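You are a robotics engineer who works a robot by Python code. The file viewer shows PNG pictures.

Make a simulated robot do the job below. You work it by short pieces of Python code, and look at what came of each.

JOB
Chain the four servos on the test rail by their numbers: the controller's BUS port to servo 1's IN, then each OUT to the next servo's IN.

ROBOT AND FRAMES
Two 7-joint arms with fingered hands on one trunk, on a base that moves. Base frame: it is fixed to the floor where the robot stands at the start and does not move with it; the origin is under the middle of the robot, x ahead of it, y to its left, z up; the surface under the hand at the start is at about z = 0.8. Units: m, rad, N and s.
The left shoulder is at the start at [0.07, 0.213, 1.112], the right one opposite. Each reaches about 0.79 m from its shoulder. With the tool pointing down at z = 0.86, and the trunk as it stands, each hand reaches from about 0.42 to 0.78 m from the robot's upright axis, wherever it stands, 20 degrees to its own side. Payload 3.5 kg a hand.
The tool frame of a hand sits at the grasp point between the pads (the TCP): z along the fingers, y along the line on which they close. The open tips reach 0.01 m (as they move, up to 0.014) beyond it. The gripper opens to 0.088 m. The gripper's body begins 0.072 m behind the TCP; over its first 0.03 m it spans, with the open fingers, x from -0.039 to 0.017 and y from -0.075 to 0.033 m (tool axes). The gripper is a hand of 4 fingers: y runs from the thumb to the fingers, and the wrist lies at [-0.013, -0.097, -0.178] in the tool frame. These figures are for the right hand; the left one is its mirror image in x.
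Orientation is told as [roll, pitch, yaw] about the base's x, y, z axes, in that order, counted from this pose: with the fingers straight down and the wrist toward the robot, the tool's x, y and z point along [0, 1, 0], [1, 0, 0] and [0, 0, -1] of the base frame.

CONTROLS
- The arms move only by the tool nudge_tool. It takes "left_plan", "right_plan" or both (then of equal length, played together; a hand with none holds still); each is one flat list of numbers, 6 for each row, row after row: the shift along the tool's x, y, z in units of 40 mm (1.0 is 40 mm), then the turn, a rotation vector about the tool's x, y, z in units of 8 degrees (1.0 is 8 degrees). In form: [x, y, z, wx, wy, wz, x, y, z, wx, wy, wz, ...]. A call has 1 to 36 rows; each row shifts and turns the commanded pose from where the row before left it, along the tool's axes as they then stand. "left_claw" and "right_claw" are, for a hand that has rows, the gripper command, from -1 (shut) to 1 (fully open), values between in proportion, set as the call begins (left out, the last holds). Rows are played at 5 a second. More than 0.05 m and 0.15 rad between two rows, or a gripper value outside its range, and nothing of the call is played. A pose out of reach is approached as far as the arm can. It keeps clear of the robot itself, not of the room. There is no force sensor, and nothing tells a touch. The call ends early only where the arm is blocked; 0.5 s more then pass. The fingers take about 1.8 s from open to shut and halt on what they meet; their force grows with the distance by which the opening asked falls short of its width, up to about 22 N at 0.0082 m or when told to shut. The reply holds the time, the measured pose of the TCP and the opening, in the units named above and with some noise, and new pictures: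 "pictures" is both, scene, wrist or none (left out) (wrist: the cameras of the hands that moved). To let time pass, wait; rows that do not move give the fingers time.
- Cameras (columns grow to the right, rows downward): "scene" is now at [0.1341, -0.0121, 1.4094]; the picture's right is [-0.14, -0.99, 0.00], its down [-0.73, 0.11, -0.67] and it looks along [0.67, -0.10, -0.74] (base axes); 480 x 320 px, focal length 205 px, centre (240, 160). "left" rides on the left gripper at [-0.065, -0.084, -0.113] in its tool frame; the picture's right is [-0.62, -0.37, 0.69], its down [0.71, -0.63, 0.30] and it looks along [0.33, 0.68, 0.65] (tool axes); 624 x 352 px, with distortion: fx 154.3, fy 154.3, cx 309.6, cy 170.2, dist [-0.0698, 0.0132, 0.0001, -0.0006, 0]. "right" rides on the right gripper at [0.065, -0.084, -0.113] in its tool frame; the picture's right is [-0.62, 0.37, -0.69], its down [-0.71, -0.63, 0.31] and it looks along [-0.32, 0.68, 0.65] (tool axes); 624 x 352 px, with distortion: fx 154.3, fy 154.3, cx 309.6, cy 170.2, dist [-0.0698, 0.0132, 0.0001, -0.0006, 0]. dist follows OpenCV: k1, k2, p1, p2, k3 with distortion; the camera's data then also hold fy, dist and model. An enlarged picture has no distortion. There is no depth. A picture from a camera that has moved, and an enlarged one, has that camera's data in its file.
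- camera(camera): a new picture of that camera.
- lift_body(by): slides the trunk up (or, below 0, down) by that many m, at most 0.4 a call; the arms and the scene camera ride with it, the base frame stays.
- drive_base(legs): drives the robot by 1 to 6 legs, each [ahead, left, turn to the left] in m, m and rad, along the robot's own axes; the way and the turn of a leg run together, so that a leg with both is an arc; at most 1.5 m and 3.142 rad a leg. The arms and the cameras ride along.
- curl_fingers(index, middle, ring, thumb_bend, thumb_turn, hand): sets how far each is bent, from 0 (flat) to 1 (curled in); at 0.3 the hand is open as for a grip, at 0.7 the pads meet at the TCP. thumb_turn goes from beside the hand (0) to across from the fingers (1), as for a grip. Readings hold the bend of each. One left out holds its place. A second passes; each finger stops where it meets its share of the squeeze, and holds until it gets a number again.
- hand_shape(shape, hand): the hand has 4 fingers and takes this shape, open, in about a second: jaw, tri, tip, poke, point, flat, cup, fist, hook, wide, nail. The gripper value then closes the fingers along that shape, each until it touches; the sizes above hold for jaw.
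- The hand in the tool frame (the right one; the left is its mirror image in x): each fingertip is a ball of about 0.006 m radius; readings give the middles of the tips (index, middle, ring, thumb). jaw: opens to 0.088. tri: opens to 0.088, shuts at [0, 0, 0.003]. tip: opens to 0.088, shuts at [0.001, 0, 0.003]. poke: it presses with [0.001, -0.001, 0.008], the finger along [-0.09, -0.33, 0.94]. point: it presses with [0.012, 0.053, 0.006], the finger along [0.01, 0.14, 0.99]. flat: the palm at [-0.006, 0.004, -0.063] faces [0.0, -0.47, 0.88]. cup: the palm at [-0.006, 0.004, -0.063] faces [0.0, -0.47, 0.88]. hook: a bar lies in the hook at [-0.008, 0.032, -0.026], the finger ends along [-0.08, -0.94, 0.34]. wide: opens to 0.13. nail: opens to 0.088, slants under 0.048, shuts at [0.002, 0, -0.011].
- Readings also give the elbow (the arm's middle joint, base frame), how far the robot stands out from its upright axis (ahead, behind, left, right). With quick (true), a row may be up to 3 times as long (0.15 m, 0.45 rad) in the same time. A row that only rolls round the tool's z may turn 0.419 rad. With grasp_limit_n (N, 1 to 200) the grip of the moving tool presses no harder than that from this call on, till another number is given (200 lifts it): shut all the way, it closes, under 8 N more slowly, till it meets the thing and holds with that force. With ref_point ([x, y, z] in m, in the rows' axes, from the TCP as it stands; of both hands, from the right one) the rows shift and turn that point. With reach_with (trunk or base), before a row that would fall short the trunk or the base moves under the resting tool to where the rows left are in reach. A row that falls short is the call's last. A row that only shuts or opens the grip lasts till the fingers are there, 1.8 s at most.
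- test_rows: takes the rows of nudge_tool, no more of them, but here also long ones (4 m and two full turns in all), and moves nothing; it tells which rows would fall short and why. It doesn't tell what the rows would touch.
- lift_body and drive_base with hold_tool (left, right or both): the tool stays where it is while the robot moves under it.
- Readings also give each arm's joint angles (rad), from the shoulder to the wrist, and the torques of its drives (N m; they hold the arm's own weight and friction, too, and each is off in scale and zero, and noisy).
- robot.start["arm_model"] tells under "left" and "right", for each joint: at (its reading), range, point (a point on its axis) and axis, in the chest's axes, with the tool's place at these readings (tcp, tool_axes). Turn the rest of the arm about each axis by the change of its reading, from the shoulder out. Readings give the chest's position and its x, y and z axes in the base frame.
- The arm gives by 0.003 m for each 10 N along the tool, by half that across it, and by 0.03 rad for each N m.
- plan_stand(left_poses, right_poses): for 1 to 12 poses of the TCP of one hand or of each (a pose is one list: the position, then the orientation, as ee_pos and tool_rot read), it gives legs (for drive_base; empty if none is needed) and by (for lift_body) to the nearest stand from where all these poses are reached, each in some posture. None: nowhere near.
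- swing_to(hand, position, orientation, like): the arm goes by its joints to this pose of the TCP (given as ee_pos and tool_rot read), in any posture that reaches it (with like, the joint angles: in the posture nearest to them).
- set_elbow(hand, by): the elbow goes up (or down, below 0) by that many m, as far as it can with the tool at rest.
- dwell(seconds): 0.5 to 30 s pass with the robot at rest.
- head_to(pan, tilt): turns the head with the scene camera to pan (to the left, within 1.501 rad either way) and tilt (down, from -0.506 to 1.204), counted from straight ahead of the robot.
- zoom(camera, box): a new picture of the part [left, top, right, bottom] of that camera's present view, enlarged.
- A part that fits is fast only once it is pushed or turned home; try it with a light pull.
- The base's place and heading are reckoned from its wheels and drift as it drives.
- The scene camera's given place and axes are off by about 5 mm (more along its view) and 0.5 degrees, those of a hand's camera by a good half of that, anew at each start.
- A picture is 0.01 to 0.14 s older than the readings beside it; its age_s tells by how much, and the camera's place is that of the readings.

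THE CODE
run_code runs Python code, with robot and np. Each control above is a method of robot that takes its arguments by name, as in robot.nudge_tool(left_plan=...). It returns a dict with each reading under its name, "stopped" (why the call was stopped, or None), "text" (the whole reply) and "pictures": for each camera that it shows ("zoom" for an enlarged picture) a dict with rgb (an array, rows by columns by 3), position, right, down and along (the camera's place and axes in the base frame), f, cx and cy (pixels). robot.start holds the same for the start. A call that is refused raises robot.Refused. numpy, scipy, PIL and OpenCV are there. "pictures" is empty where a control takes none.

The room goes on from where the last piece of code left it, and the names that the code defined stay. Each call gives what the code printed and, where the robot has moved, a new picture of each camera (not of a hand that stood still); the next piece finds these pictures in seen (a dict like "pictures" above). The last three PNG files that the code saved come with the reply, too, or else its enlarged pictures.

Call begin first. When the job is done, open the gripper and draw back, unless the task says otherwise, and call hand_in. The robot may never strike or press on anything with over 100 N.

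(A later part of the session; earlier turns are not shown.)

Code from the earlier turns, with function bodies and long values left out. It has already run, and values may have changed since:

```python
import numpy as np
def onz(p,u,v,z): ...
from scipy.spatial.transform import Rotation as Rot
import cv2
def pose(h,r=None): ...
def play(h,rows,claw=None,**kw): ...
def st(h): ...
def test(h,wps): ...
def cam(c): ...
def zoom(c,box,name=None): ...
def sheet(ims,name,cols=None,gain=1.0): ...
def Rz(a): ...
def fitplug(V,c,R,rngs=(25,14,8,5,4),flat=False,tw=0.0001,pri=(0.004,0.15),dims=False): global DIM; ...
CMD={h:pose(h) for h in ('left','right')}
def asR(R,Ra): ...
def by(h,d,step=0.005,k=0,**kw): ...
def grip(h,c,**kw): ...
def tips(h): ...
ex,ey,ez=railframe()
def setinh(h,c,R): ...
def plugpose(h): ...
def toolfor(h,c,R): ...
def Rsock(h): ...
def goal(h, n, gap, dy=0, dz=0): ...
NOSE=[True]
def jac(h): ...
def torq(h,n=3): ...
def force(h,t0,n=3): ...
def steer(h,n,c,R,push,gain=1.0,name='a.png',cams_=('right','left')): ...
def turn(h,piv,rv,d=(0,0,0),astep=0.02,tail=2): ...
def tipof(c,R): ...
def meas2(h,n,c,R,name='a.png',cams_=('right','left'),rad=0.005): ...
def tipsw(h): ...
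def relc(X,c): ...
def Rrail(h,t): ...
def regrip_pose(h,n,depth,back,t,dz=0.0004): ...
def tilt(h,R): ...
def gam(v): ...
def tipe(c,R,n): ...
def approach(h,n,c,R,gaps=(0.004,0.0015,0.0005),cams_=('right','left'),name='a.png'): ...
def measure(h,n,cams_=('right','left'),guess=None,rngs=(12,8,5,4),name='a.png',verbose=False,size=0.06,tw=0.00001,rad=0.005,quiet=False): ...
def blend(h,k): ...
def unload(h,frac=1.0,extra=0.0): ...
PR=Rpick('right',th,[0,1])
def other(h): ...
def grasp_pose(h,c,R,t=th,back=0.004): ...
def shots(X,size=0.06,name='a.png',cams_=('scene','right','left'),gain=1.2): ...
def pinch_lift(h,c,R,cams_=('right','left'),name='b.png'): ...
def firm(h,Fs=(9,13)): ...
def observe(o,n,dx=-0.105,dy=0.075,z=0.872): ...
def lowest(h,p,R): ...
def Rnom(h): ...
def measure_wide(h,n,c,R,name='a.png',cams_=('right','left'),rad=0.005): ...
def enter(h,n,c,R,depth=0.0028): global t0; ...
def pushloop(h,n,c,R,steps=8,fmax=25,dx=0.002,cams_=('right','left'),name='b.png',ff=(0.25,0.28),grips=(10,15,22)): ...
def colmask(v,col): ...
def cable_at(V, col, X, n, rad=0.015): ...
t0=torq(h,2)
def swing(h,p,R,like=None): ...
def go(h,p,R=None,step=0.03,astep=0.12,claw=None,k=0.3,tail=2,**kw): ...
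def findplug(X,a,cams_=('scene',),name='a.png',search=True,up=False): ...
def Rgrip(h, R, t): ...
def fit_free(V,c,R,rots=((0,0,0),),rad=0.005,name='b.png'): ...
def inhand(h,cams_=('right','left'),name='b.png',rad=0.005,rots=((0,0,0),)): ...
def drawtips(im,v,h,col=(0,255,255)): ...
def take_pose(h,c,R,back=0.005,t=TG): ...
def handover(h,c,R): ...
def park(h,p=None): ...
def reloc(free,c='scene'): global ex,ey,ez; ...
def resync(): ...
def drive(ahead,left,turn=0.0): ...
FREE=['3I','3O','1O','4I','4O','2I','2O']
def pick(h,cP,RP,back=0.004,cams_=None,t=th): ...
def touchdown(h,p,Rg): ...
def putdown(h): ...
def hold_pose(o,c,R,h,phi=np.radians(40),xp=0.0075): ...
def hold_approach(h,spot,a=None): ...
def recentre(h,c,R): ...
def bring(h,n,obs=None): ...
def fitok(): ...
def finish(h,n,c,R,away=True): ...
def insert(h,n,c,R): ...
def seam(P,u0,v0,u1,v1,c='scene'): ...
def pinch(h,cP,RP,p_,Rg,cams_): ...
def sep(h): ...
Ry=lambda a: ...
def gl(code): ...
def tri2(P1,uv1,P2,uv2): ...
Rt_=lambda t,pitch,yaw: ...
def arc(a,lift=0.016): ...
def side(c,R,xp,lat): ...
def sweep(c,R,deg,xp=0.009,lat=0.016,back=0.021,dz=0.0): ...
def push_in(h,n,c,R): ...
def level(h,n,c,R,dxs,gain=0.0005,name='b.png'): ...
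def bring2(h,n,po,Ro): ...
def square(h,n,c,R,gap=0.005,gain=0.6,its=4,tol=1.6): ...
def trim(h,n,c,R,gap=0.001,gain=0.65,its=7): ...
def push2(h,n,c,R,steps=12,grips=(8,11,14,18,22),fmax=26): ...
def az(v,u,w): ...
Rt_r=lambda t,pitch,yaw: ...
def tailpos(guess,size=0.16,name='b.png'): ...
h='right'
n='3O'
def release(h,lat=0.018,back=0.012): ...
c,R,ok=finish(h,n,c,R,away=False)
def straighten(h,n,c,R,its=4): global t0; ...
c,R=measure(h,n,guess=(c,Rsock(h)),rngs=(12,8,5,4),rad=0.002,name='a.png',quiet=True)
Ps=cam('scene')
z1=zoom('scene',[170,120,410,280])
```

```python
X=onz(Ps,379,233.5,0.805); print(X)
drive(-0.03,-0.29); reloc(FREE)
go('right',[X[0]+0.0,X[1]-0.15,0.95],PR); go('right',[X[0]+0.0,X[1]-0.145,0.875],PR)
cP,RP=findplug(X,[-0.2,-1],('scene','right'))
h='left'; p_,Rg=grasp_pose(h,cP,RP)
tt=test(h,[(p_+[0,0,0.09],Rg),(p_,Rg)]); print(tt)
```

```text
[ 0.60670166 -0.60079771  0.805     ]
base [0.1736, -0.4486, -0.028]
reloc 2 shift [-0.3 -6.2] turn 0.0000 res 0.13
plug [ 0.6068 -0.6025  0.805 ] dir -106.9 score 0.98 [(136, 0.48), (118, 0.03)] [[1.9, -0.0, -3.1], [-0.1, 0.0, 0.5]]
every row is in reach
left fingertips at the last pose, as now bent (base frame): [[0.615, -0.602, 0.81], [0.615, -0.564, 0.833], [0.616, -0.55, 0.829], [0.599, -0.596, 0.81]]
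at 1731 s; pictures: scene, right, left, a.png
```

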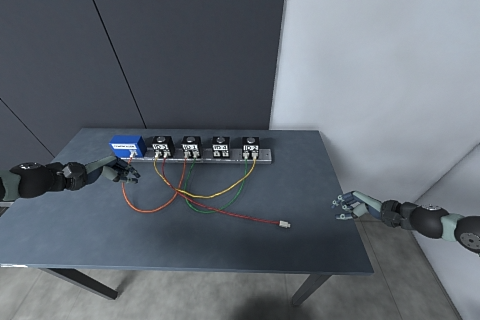

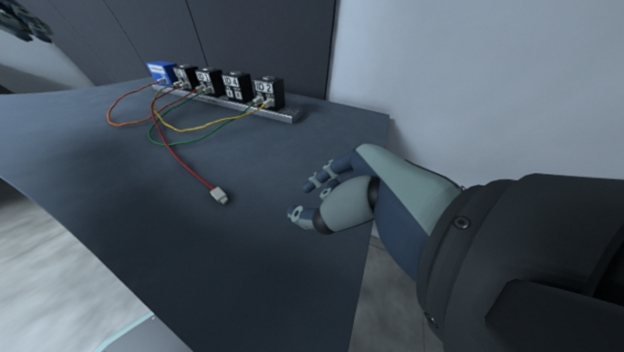

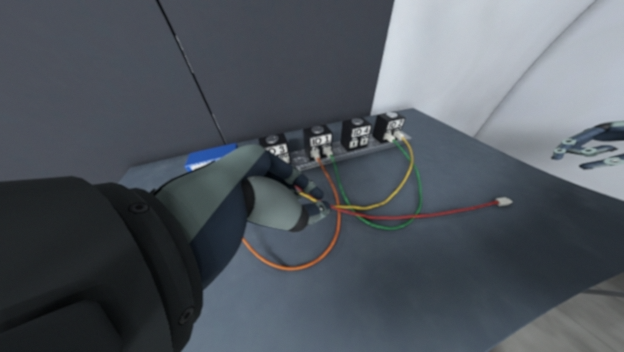

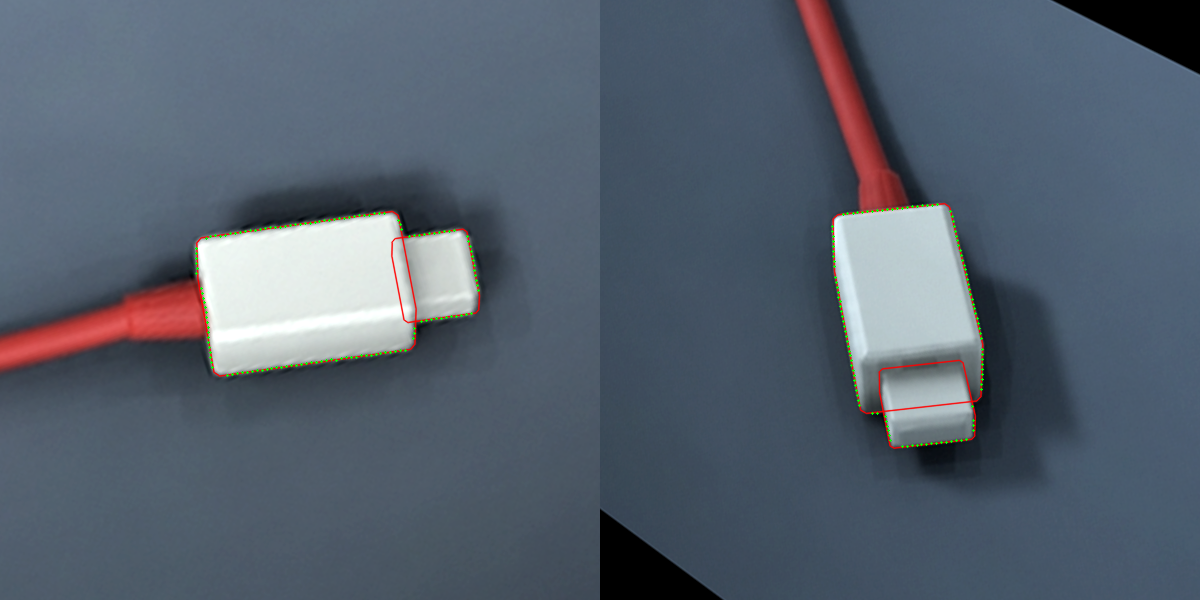

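```python
c,R=pick(h,cP,RP); print(sep(h))
if sep(h)>21:
    by(h,[0.01,0.03,0.02],step=0.008)
    c,R=hold_approach(h,[0.655,-0.53,0.895],[0,-1]); print(sep(h))
```

```text
down to 0.8079 [-0.1, -0.8, -0.4, -1.3, -5.6]
tips (array([-0.0013,  0.011 ,  0.0042]), array([ 0.    , -0.0114,  0.0024]))
fit score 0.70 (0, 0, 0) [(108, 0.45), (112, 0.25)] miss [0.0, 0.0]
moved in hand [2.2 0.7 0.8] [ 0.  -3.3 -1.4] tips [[-4.3, 10.7, 2.5], [-5.9, -11.7, 3.0]]
22.5
every row is in reach
fit score 0.50 (0, -6, 0) [(34, 0.39), (120, 0.5)] miss [0.7, 0.7]
moved in hand [-0.7  2.6 -3.5] [-0.  -8.4 -1.3] tips [[-2.9, 8.0, 6.6], [-3.0, -15.4, 7.6]]
fit score 0.40 (0, 0, 0) [(74, 0.45), (63, 0.47)] miss [0.9, 0.9]
moved in hand [ 0.4 -2.4  0.4] [-1.6  2.4  1.7] tips [[-3.2, 10.3, 6.3], [-4.1, -13.1, 6.7]]
holder tips [[6.8, 3.2, -17.1], [5.9, 2.0, 16.1]]
23.5
at 1766 s; pictures: scene, right, left, a.png, b.png
```

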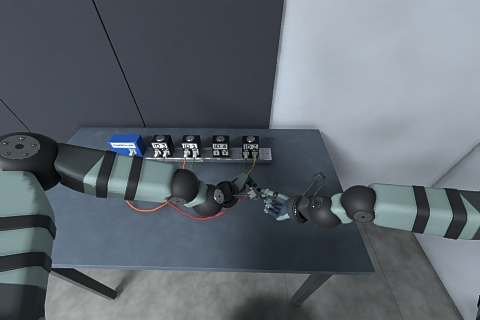

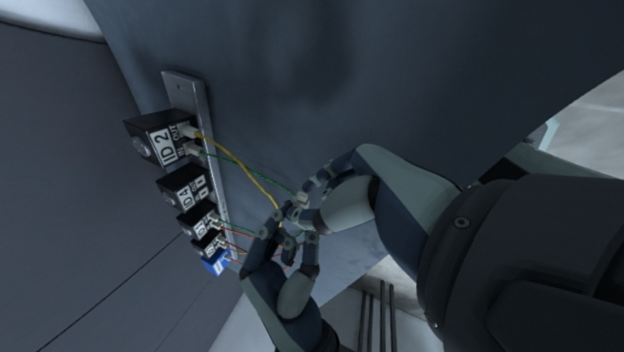

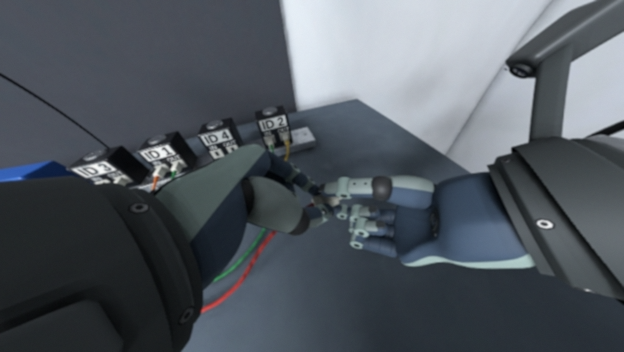

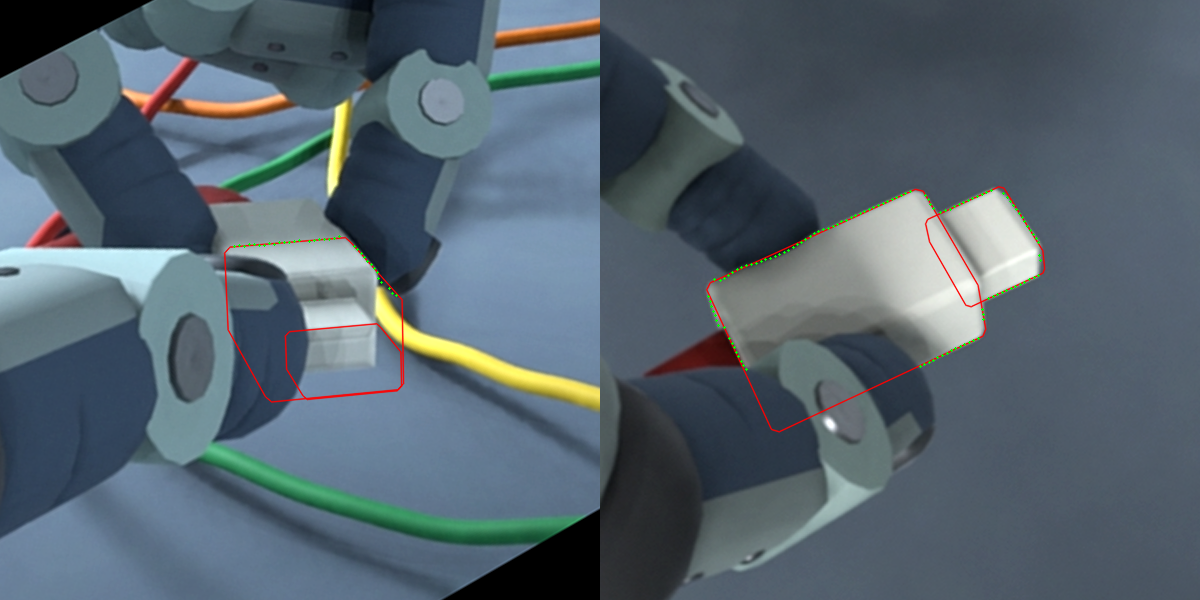

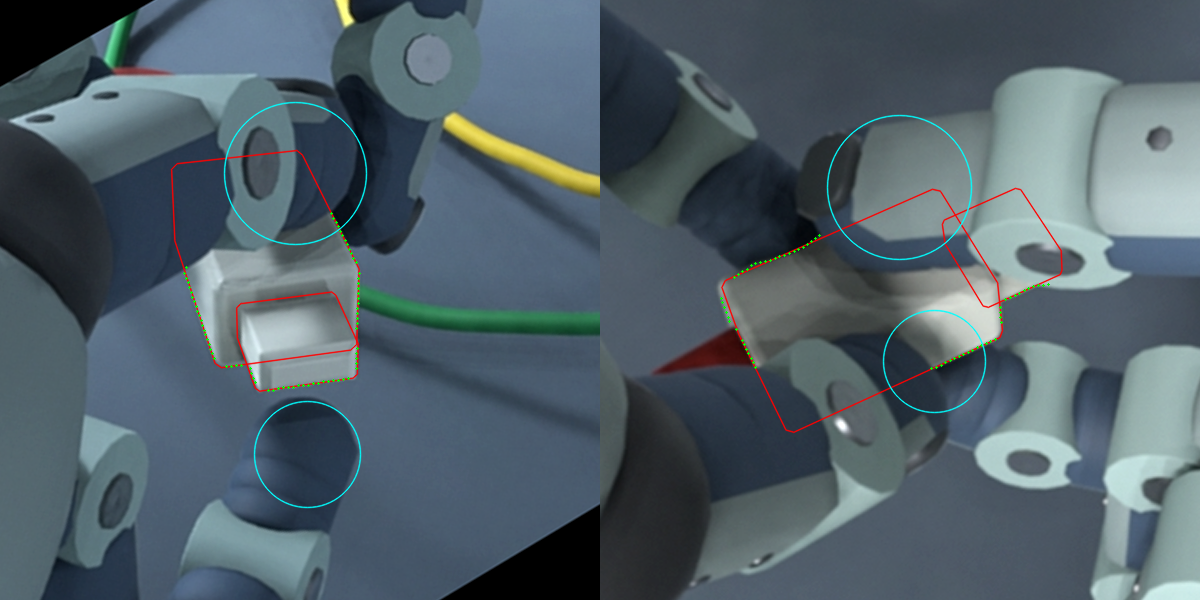

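```python
c,R=recentre(h,c,R)
pm,Rm=pose(h); print('by measured pose',[((R.T@(pm+Rm@t-c))*1000).round(1) for t in tips(h)])
```

```text
holder (array([0.0005, 0.0079, 0.002 ]), array([ 0.0007, -0.0107,  0.0023]))
fit score 0.44 (0, 0, 0) [(80, 0.24), (67, 0.11)] miss [0.8, 0.8]
moved in hand [ 0.6 -0.2  1.9] [1.3 2.  1.5] tips [[8.4, -0.5, -9.3], [5.9, -0.8, 9.4]]
fit score 0.53 (0, 0, 0) [(105, 0.45), (67, 0.38)] miss [0.4, 0.4]
moved in hand [-0.1 -0.5 -0.2] [0.  1.4 0.7] tips [[9.3, 0.1, -9.6], [8.1, -0.6, 8.7]]
taker tips [[-3.8, 18.5, -0.7], [-6.3, -18.4, -0.4]]
by measured pose [array([-3.8, 17.6, -1.5]), array([ -6.3, -19.2,  -1.2])]
at 1774 s; pictures: scene, right, left, a.png, b.png
```

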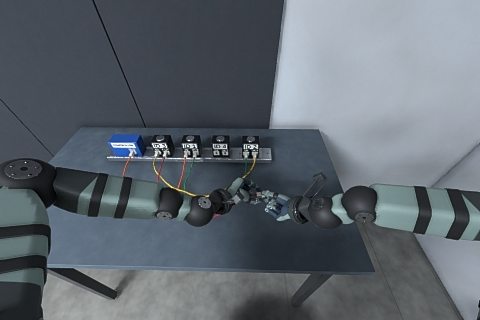

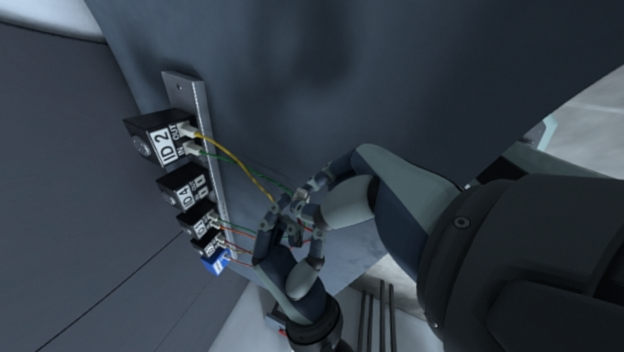

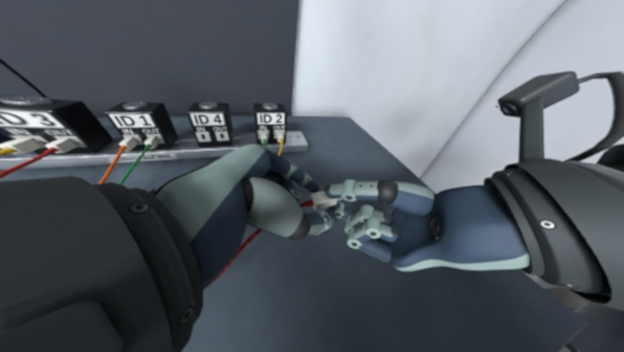

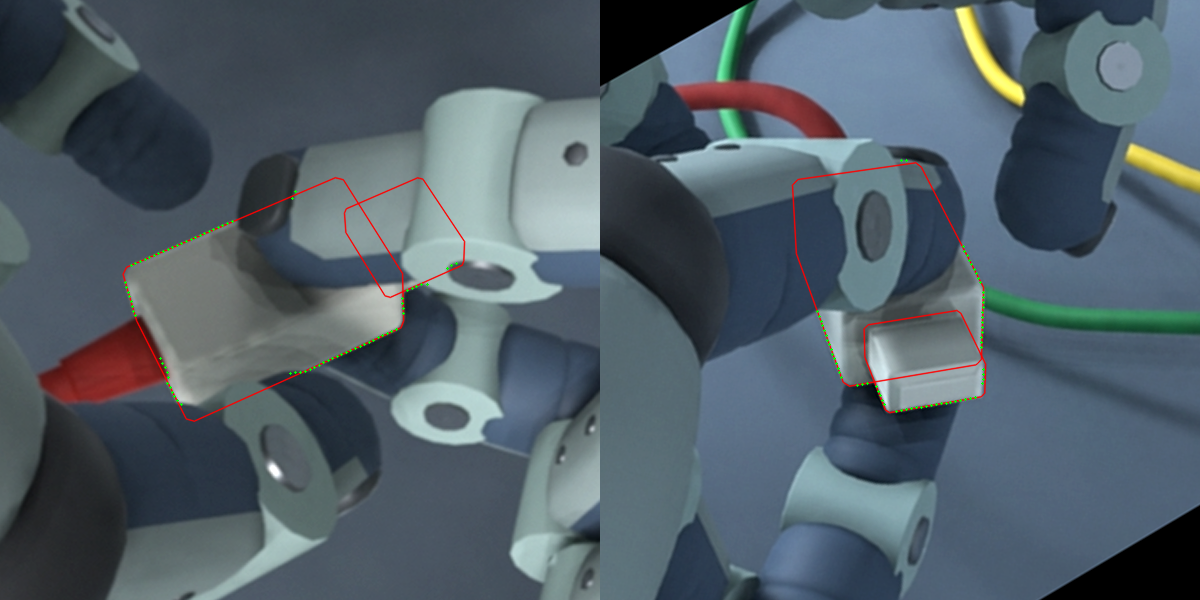

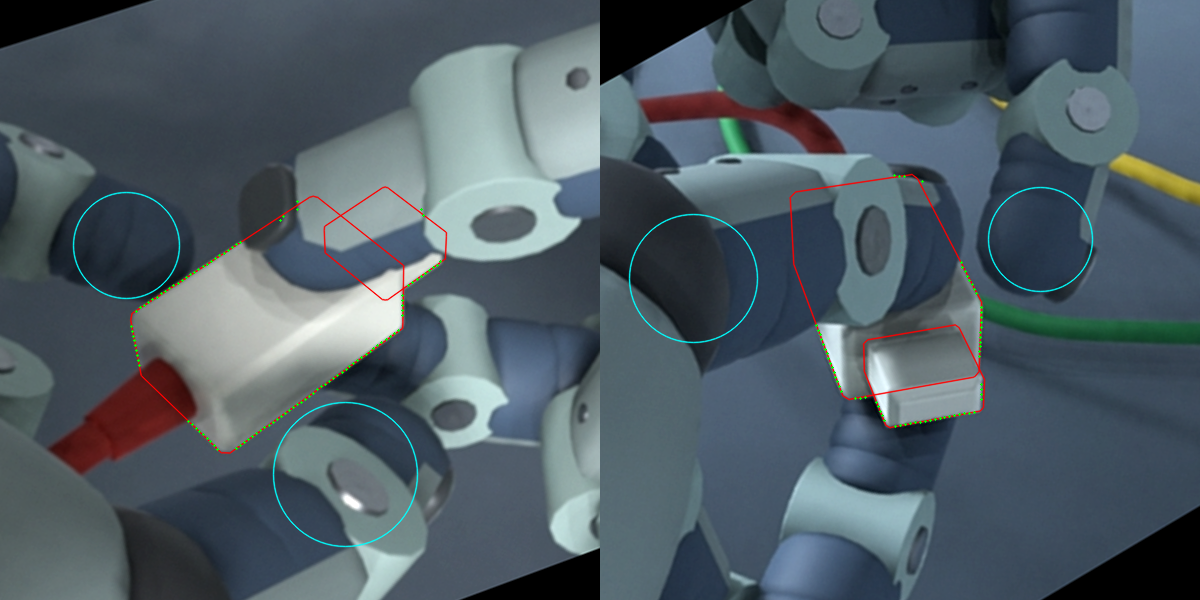

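```python
by(h,-R[:,0]*0.0015+R[:,2]*0.001,step=0.002,tail=3)
c,R=handover(h,c,R)
pm,Rm=pose(h); print('by measured pose',[((R.T@(pm+Rm@t-c))*1000).round(1) for t in tips(h)])
go('right',[0.68,-0.66,0.97],claw=-0.9); by(h,[0,0.02,0.02],step=0.008)
drive(0.035,0.06); reloc(FREE); print(sep(h))
n='4I'; DZ=0.00015
p_,R_=goal(h,n,0.016,dz=DZ); po,Ro=observe('right',n,dx=-0.10,dy=0.085,z=0.885)
w=p_-ex*0.03+ez*0.06
print(test(h,[(w,R_),(p_,R_)]).split('\n')[0],lowest(h,p_,R_))
away=np.array([0.74,-0.58,0.97]); go('right',away,Ro)
go(h,w,R_,step=0.012,astep=0.08); go(h,p_+ez*0.035,R_,step=0.008); print(sep(h))
go('right',po+[0,-0.02,0.04],Ro)
V_=shots(p_-ex*0.04+ey*0.02+ez*0.01,0.22,'c.png',gain=1.3)
```

```text
taken (array([-0.0004,  0.0114,  0.0025]), array([-0.0004, -0.0121,  0.0018]))
fit score 0.45 (0, 0, 0) [(88, 0.45), (104, 0.48)] miss [0.6, 0.6]
moved in hand [-0.1 -0.7 -1.2] [-0.5 -3.1  2. ] tips [[-5.7, 12.8, 3.0], [-7.4, -10.6, 3.3]]
by measured pose [array([-5.4, 11.9,  1.7]), array([ -7.1, -11.5,   2. ])]
base [0.2083, -0.3927, -0.022]
reloc 2 shift [0.2 1.5] turn 0.0000 res 0.12
21.6
every row is in reach (np.float64(0.8041), array([ 0.799, -0.251,  0.927]))
21.4
at 1801 s; pictures: scene, right, left, b.png, c.png
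```

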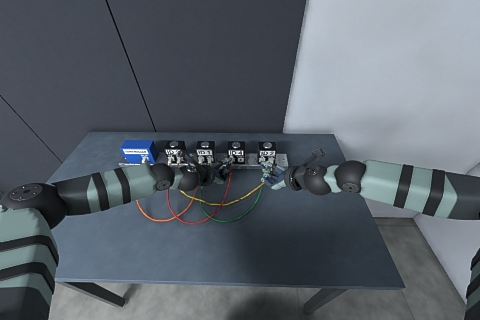

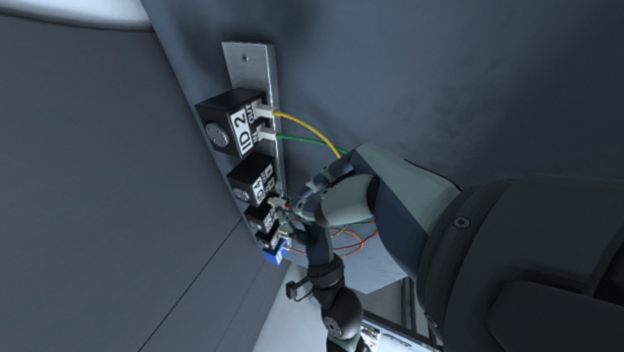

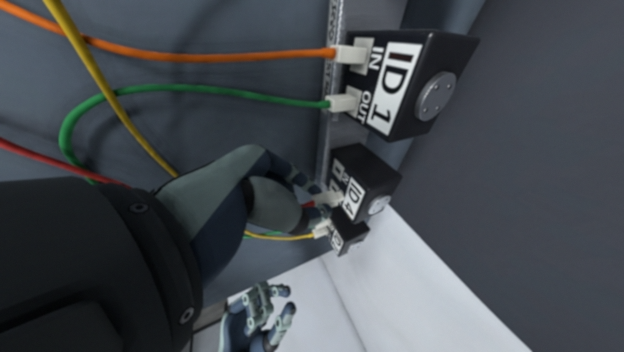

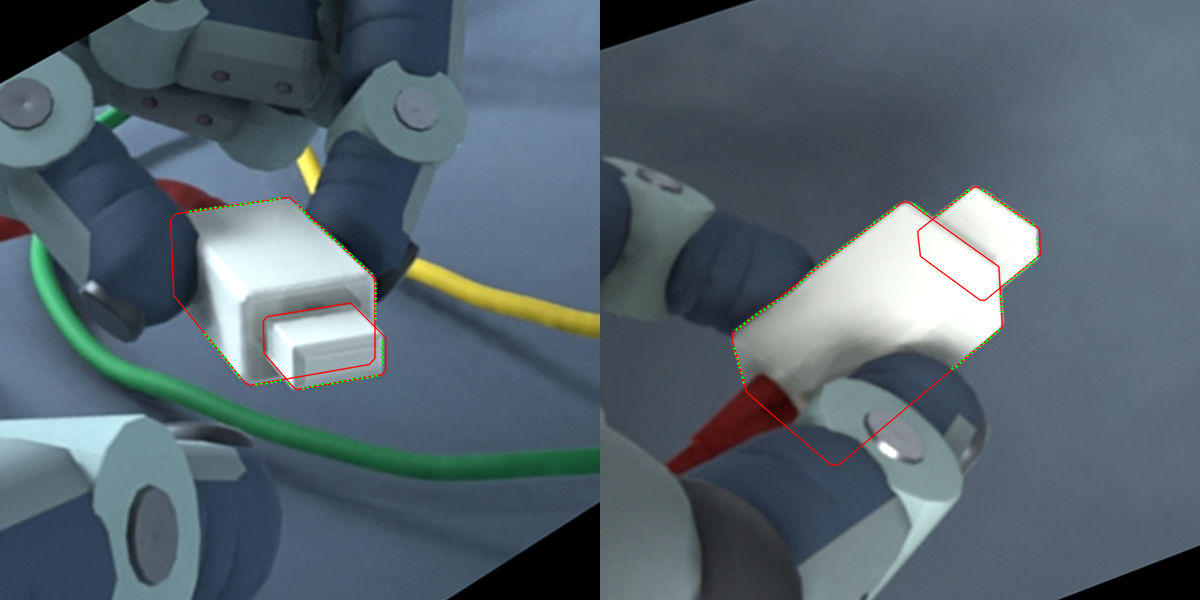

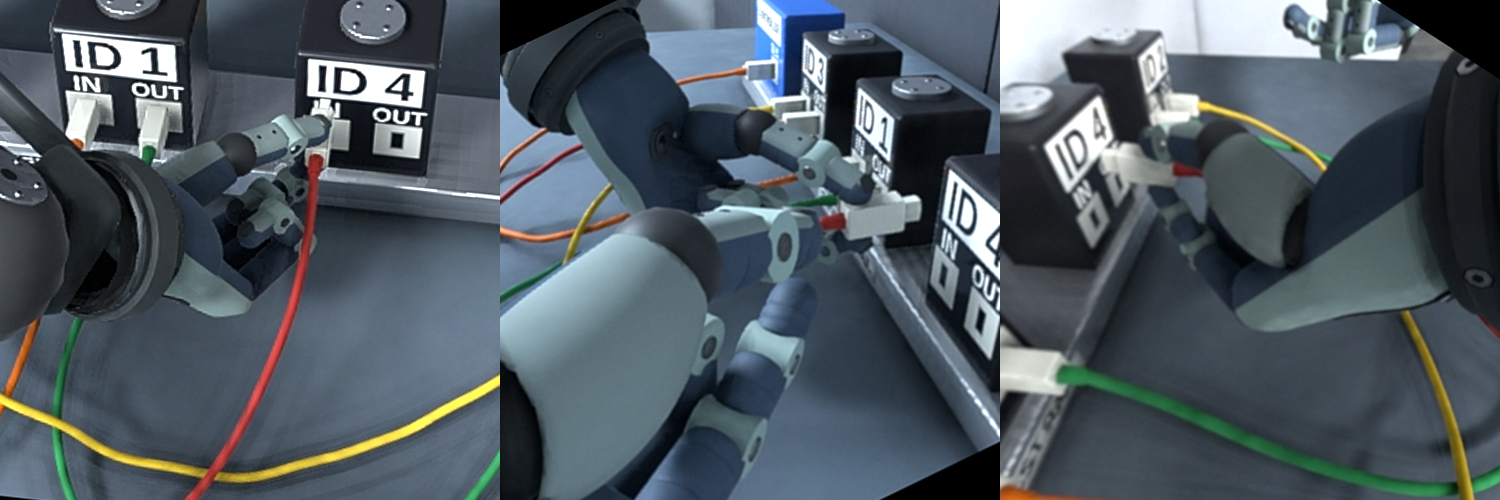

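```python
p_,R_=goal(h,n,0.013,dz=DZ)
go(h,p_+ez*0.03,R_,step=0.005); go(h,p_+ez*0.004,R_,step=0.004); print(sep(h)); st(h)
go('right',po,Ro,step=0.012)
NOSE[0]=True; c,R=measure_wide(h,n,*plugpose(h)); print(fitok())
pm,Rm=pose(h); print([((R.T@(pm+Rm@t-c))*1000).round(1) for t in tips(h)])
sheet([drawtips(im,v,h) for im,v in zip(fitplug.ims,measure.V)],'b.png')
```

```text
21.4
left [0.8452, -0.377, 0.8496] [-2.335, 1.52, 0.062] open 0.0121 q [1.466, 0.59, 1.255, 1.588, 0.237, 0.304, 1.625] elb [0.545, -0.0449, 1.0648]
tip gap 13.68 dy -0.28 dz 5.57 mm | roll 1.0 pitch -4.6 yaw 0.5 deg
True
[array([-5.2, 10.2,  1.5]), array([ -6.8, -11.2,   2.3])]
at 1805 s; pictures: scene, right, left, a.png, b.png
```

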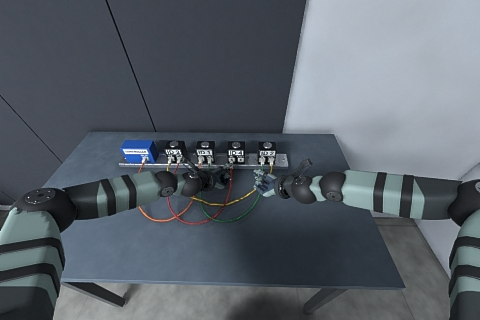

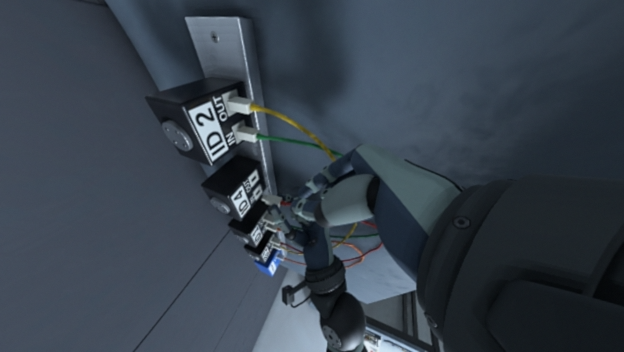

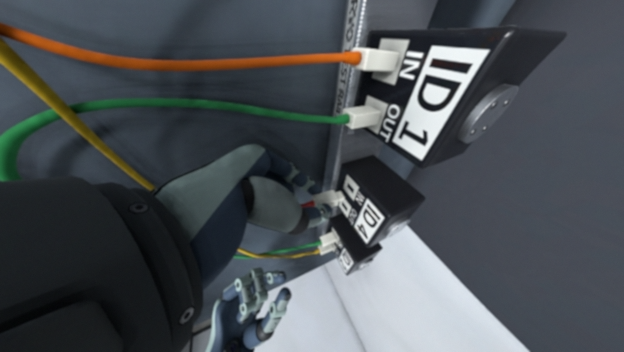

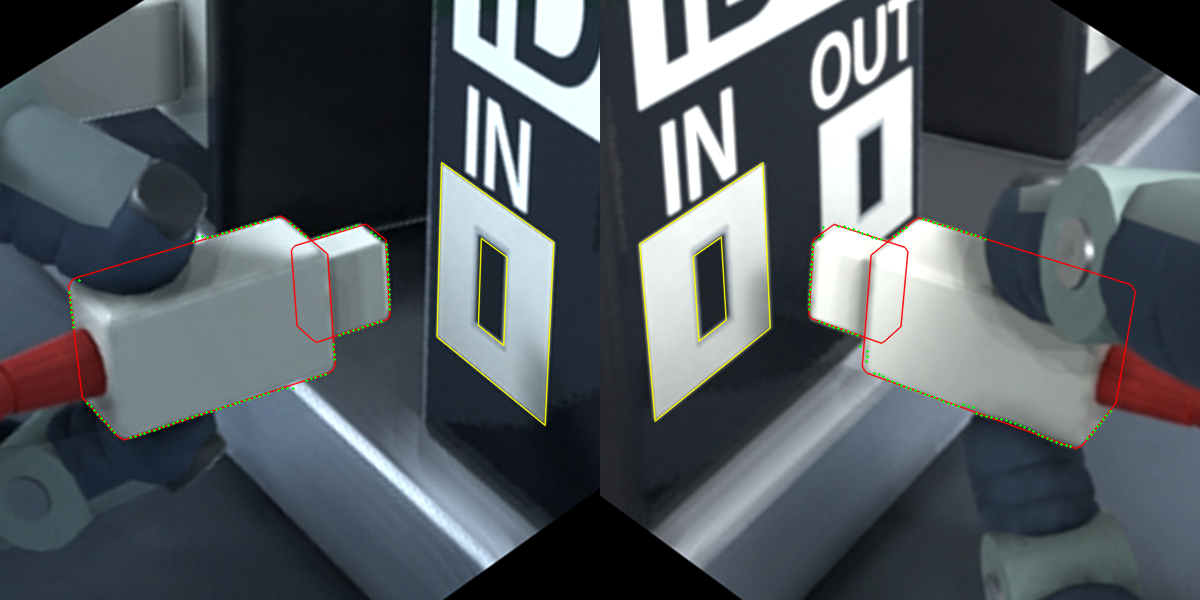

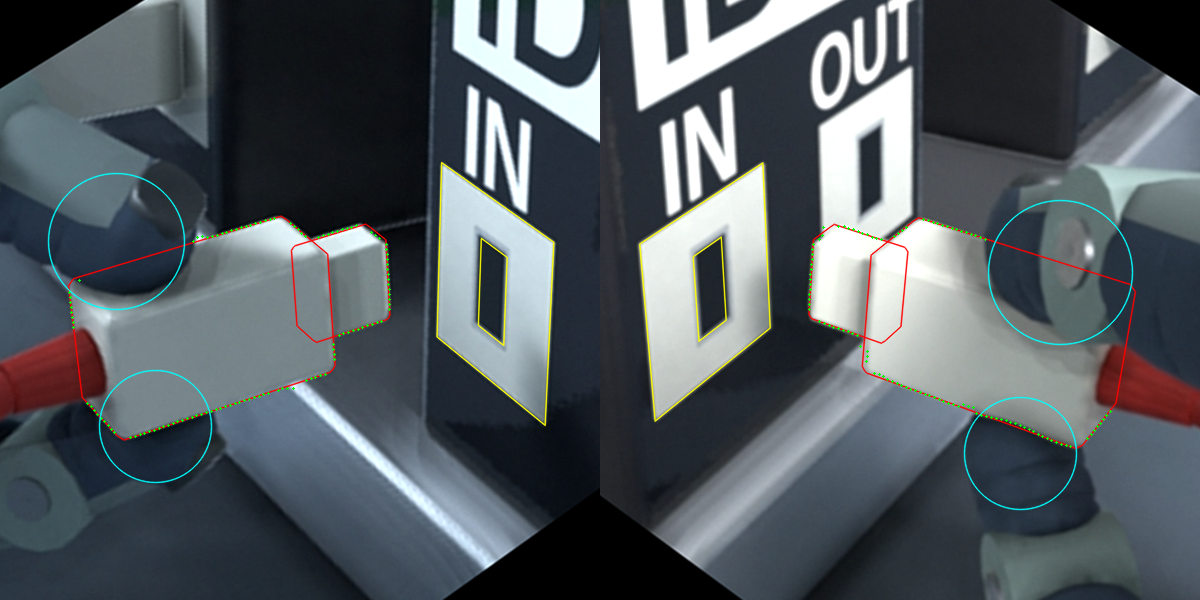

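```python
setinh(h,c,R)
by('right',[-0.02,-0.02,0.07],step=0.015); go('right',[0.70,-0.68,0.96])
by(h,-ex*0.005+ez*0.05,step=0.008)
pn,Rt=toolfor(h,np.array([0.70,-0.49,0.90]),Rz(-np.pi/2)); go(h,pn,Rt,step=0.012,astep=0.08); print(sep(h))
c,R=hold_approach(h,[0.69,-0.51,0.90],[0,-1]); print(sep(h))
```

```text
21.4
every row is in reach
fit score 0.51 (0, -6, 0) [(50, 0.14), (113, 0.43)] miss [0.5, 0.5]
moved in hand [ 0.4 -0.3  0.9] [ 0.1 -4.8  0.1] tips [[-5.5, 11.4, 2.0], [-7.1, -9.9, 3.0]]
fit score 0.48 (0, 0, 0) [(83, 0.76), (76, 0.47)] miss [0.4, 0.4]
moved in hand [-0.4  0.8  0.4] [ 0.2 -3.3 -2. ] tips [[-5.3, 10.5, 1.9], [-6.1, -10.9, 3.0]]
holder tips [[6.4, -0.3, -18.6], [8.4, -0.7, 16.5]]
21.4
at 1827 s; pictures: scene, right, left, a.png, b.png
```

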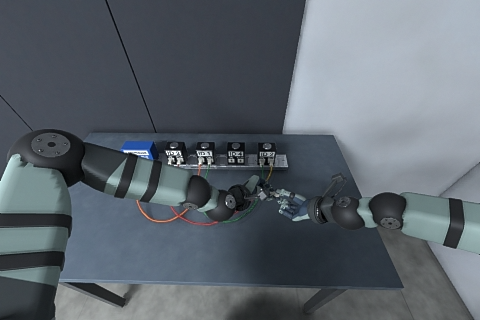

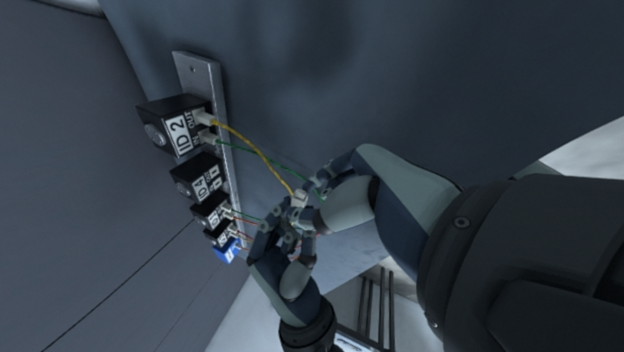

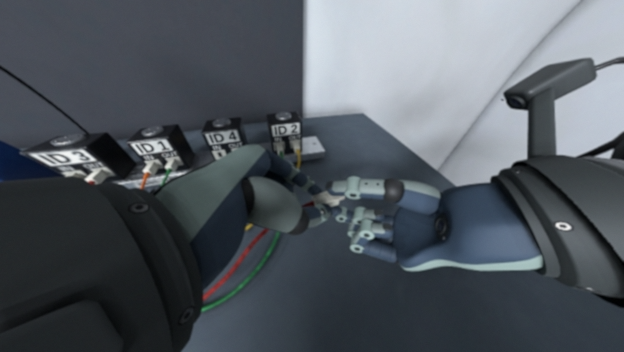

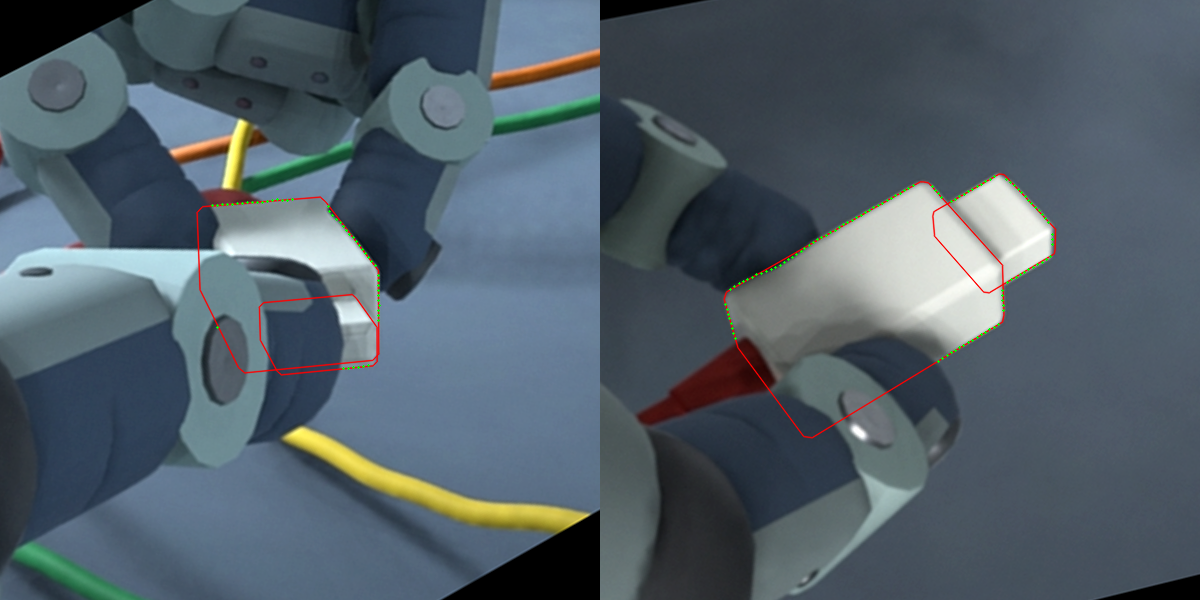

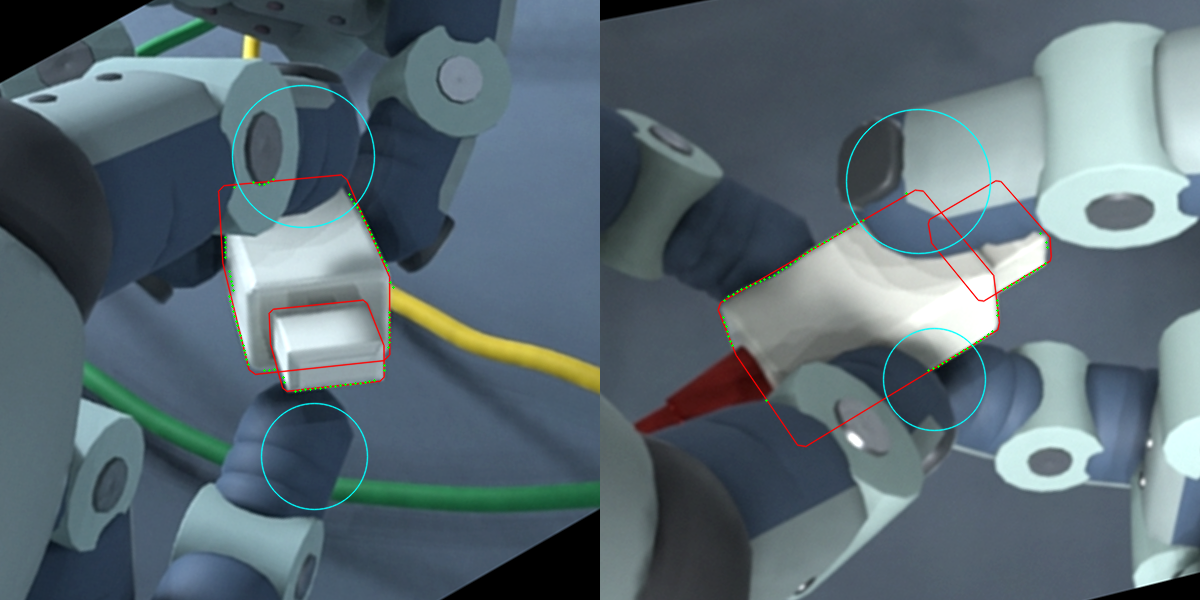

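```python
c,R=recentre(h,c,R)
for i in range(3):
    pm,Rm=pose(h); tt=np.array([R.T@(pm+Rm@t-c) for t in tips(h)]); print('by measured pose',(tt*1000).round(1).tolist())
    e=np.array([-0.0048,0,-0.0008])-tt.mean(0)
    if abs(e[2])<0.0005 and abs(e[0])<0.001 and abs(e[1])<0.001: break
    by(h,R@e*0.7,step=0.002,tail=3); c,R=inhand('right',cams_=('left','right'))
```

```text
holder (array([0.0009, 0.0087, 0.0031]), array([ 0.0006, -0.0094,  0.001 ]))
fit score 0.46 (0, 0, 0) [(86, 0.05), (60, 0.03)] miss [0.0, 0.0]
moved in hand [ 0.6 -0.7  0.1] [0.9 2.5 2.5] tips [[6.4, 0.9, -8.7], [8.0, -0.4, 9.4]]
fit score 0.46 (0, 0, 0) [(88, 0.1), (60, 0.33)] miss [0.6, 0.6]
moved in hand [-0.8  0.7 -0.3] [-0.3  0.1 -0.3] tips [[7.2, 0.3, -8.4], [8.8, -1.0, 9.7]]
taker tips [[-4.3, 17.6, 1.0], [-4.9, -18.3, 1.5]]
by measured pose [[-4.7, 17.6, 1.4], [-5.4, -18.3, 2.1]]
fit score 0.49 (0, 0, 0) [(94, 0.14), (60, 0.05)] miss [0.1, 0.1]
moved in hand [ 0.6 -0.9  0.7] [0.9 0.2 0.6] tips [[6.6, 1.0, -9.1], [8.1, -0.1, 9.0]]
by measured pose [[-4.4, 19.6, -0.6], [-5.4, -16.2, 0.6]]
fit score 0.45 (0, 0, 0) [(88, 0.04), (56, 0.05)] miss [0.4, 0.4]
moved in hand [-0.4  0.5  0.2] [ 0.7 -3.   0. ] tips [[6.5, 0.4, -9.6], [9.0, -0.4, 8.4]]
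by measured pose [[-4.0, 18.4, -0.3], [-5.0, -17.5, 1.3]]
fit score 0.47 (0, 0, 0) [(92, 0.02), (57, 0.04)] miss [0.2, 0.2]
moved in hand [-0.1 -0.  -1. ] [-0.  -0.7  0.2] tips [[7.2, 0.9, -8.0], [6.9, 0.7, 9.8]]
at 1837 s; pictures: scene, right, left, a.png, b.png
```

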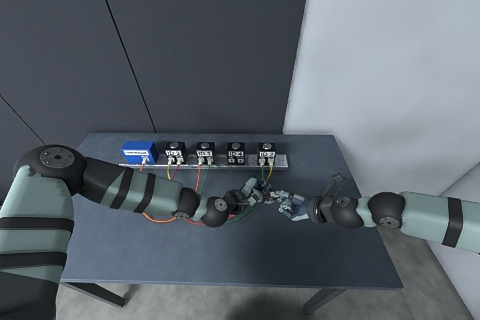

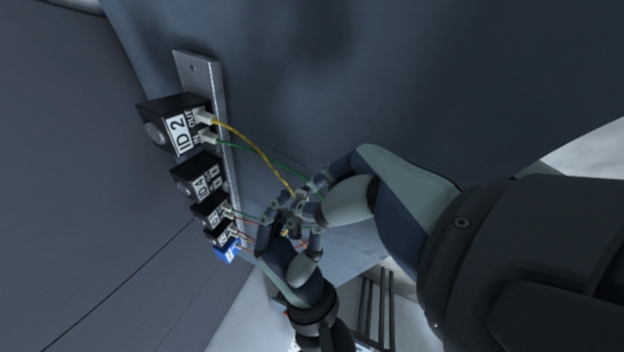

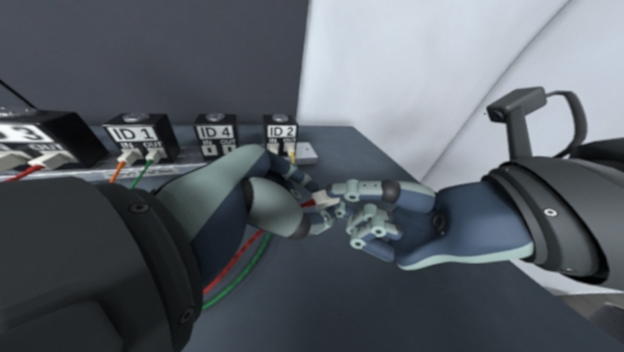

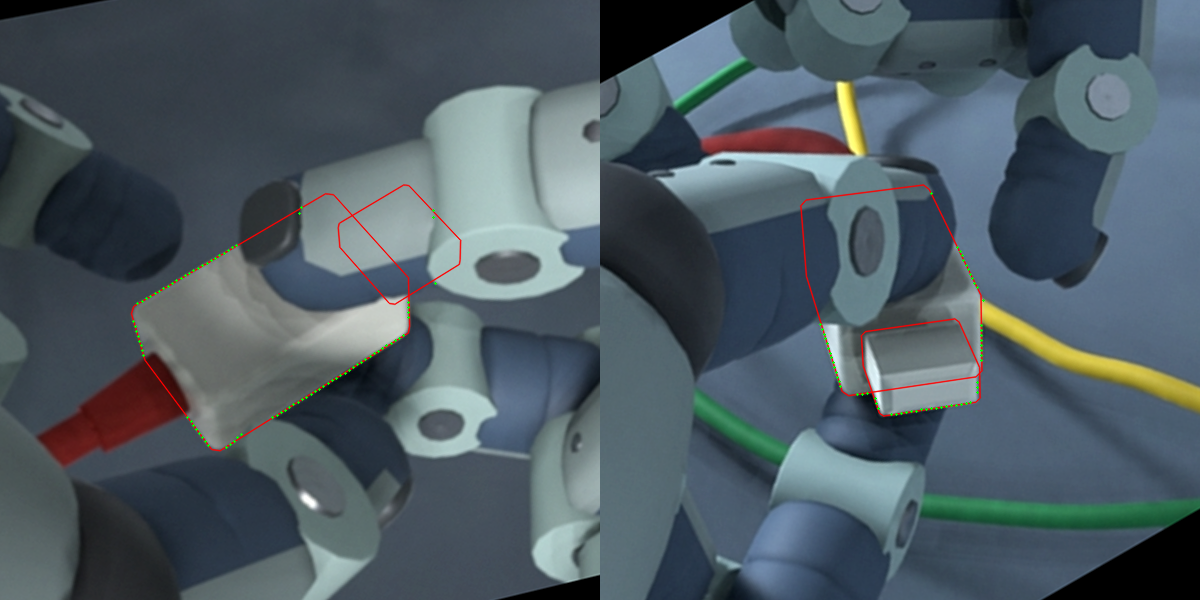

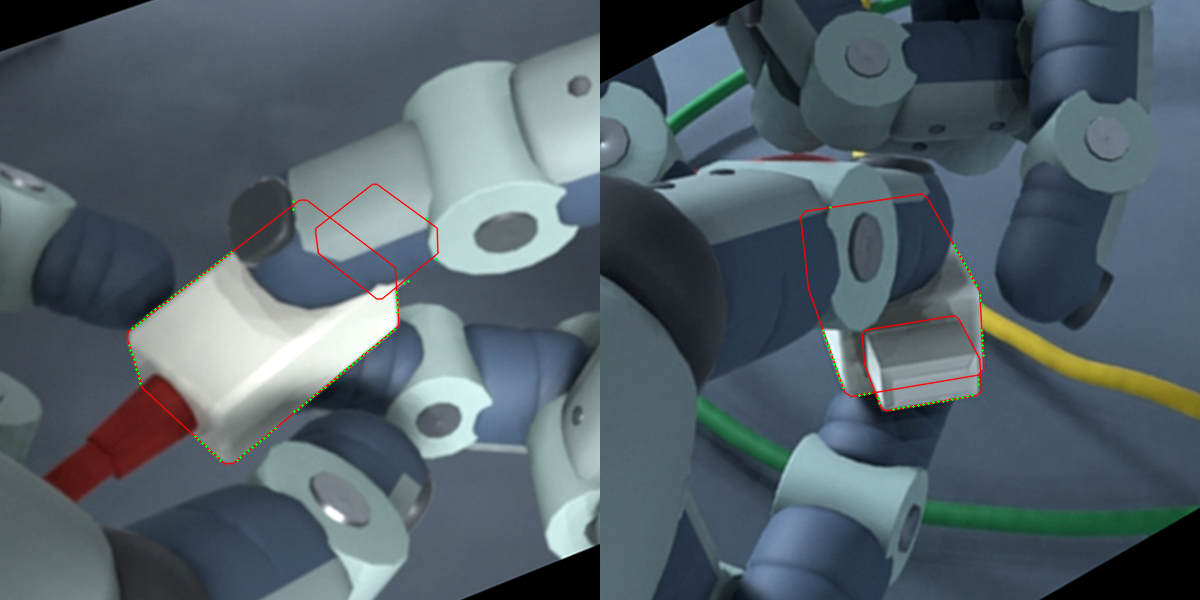

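```python
pm,Rm=pose(h); print([((R.T@(pm+Rm@t-c))*1000).round(1) for t in tips(h)])
c,R=handover(h,c,R)
pm,Rm=pose(h); tt=np.array([R.T@(pm+Rm@t-c) for t in tips(h)]); print('by measured pose',(tt*1000).round(1).tolist())
if abs(tt[:,2].mean())<0.0013:
    go('right',[0.70,-0.62,0.97],claw=-0.9); go('right',np.array([0.74,-0.58,0.97]),Ro)
    p_,R_=goal(h,n,0.013,dz=DZ); print(lowest(h,p_,R_))
    go(h,p_-ex*0.03+ez*0.06,R_,step=0.012,astep=0.08); go(h,p_+ez*0.03,R_,step=0.008); go(h,p_+ez*0.003,R_,step=0.004); print(sep(h))
    go('right',po+[0,-0.02,0.04],Ro); go('right',po,Ro,step=0.012)
    NOSE[0]=True; c,R=measure_wide(h,n,*plugpose(h)); print(fitok())
    pm,Rm=pose(h); print([((R.T@(pm+Rm@t-c))*1000).round(1) for t in tips(h)])
```

```text
[array([-5.3, 18. , -3.2]), array([ -6.4, -17.9,  -1.5])]
taken (array([-0.0001,  0.0113,  0.0032]), array([ 0.    , -0.0115,  0.0028]))
fit score 0.63 (0, 0, 0) [(88, 0.45), (113, 0.1)] miss [0.5, 0.5]
moved in hand [ 0.  -0.2  0.1] [ 0.  -0.2 -0.6] tips [[-4.4, 10.2, -2.9], [-4.7, -12.5, -1.4]]
by measured pose [[-5.0, 11.6, -3.2], [-5.4, -11.0, -1.6]]
at 1845 s; pictures: scene, right, left, b.png
```

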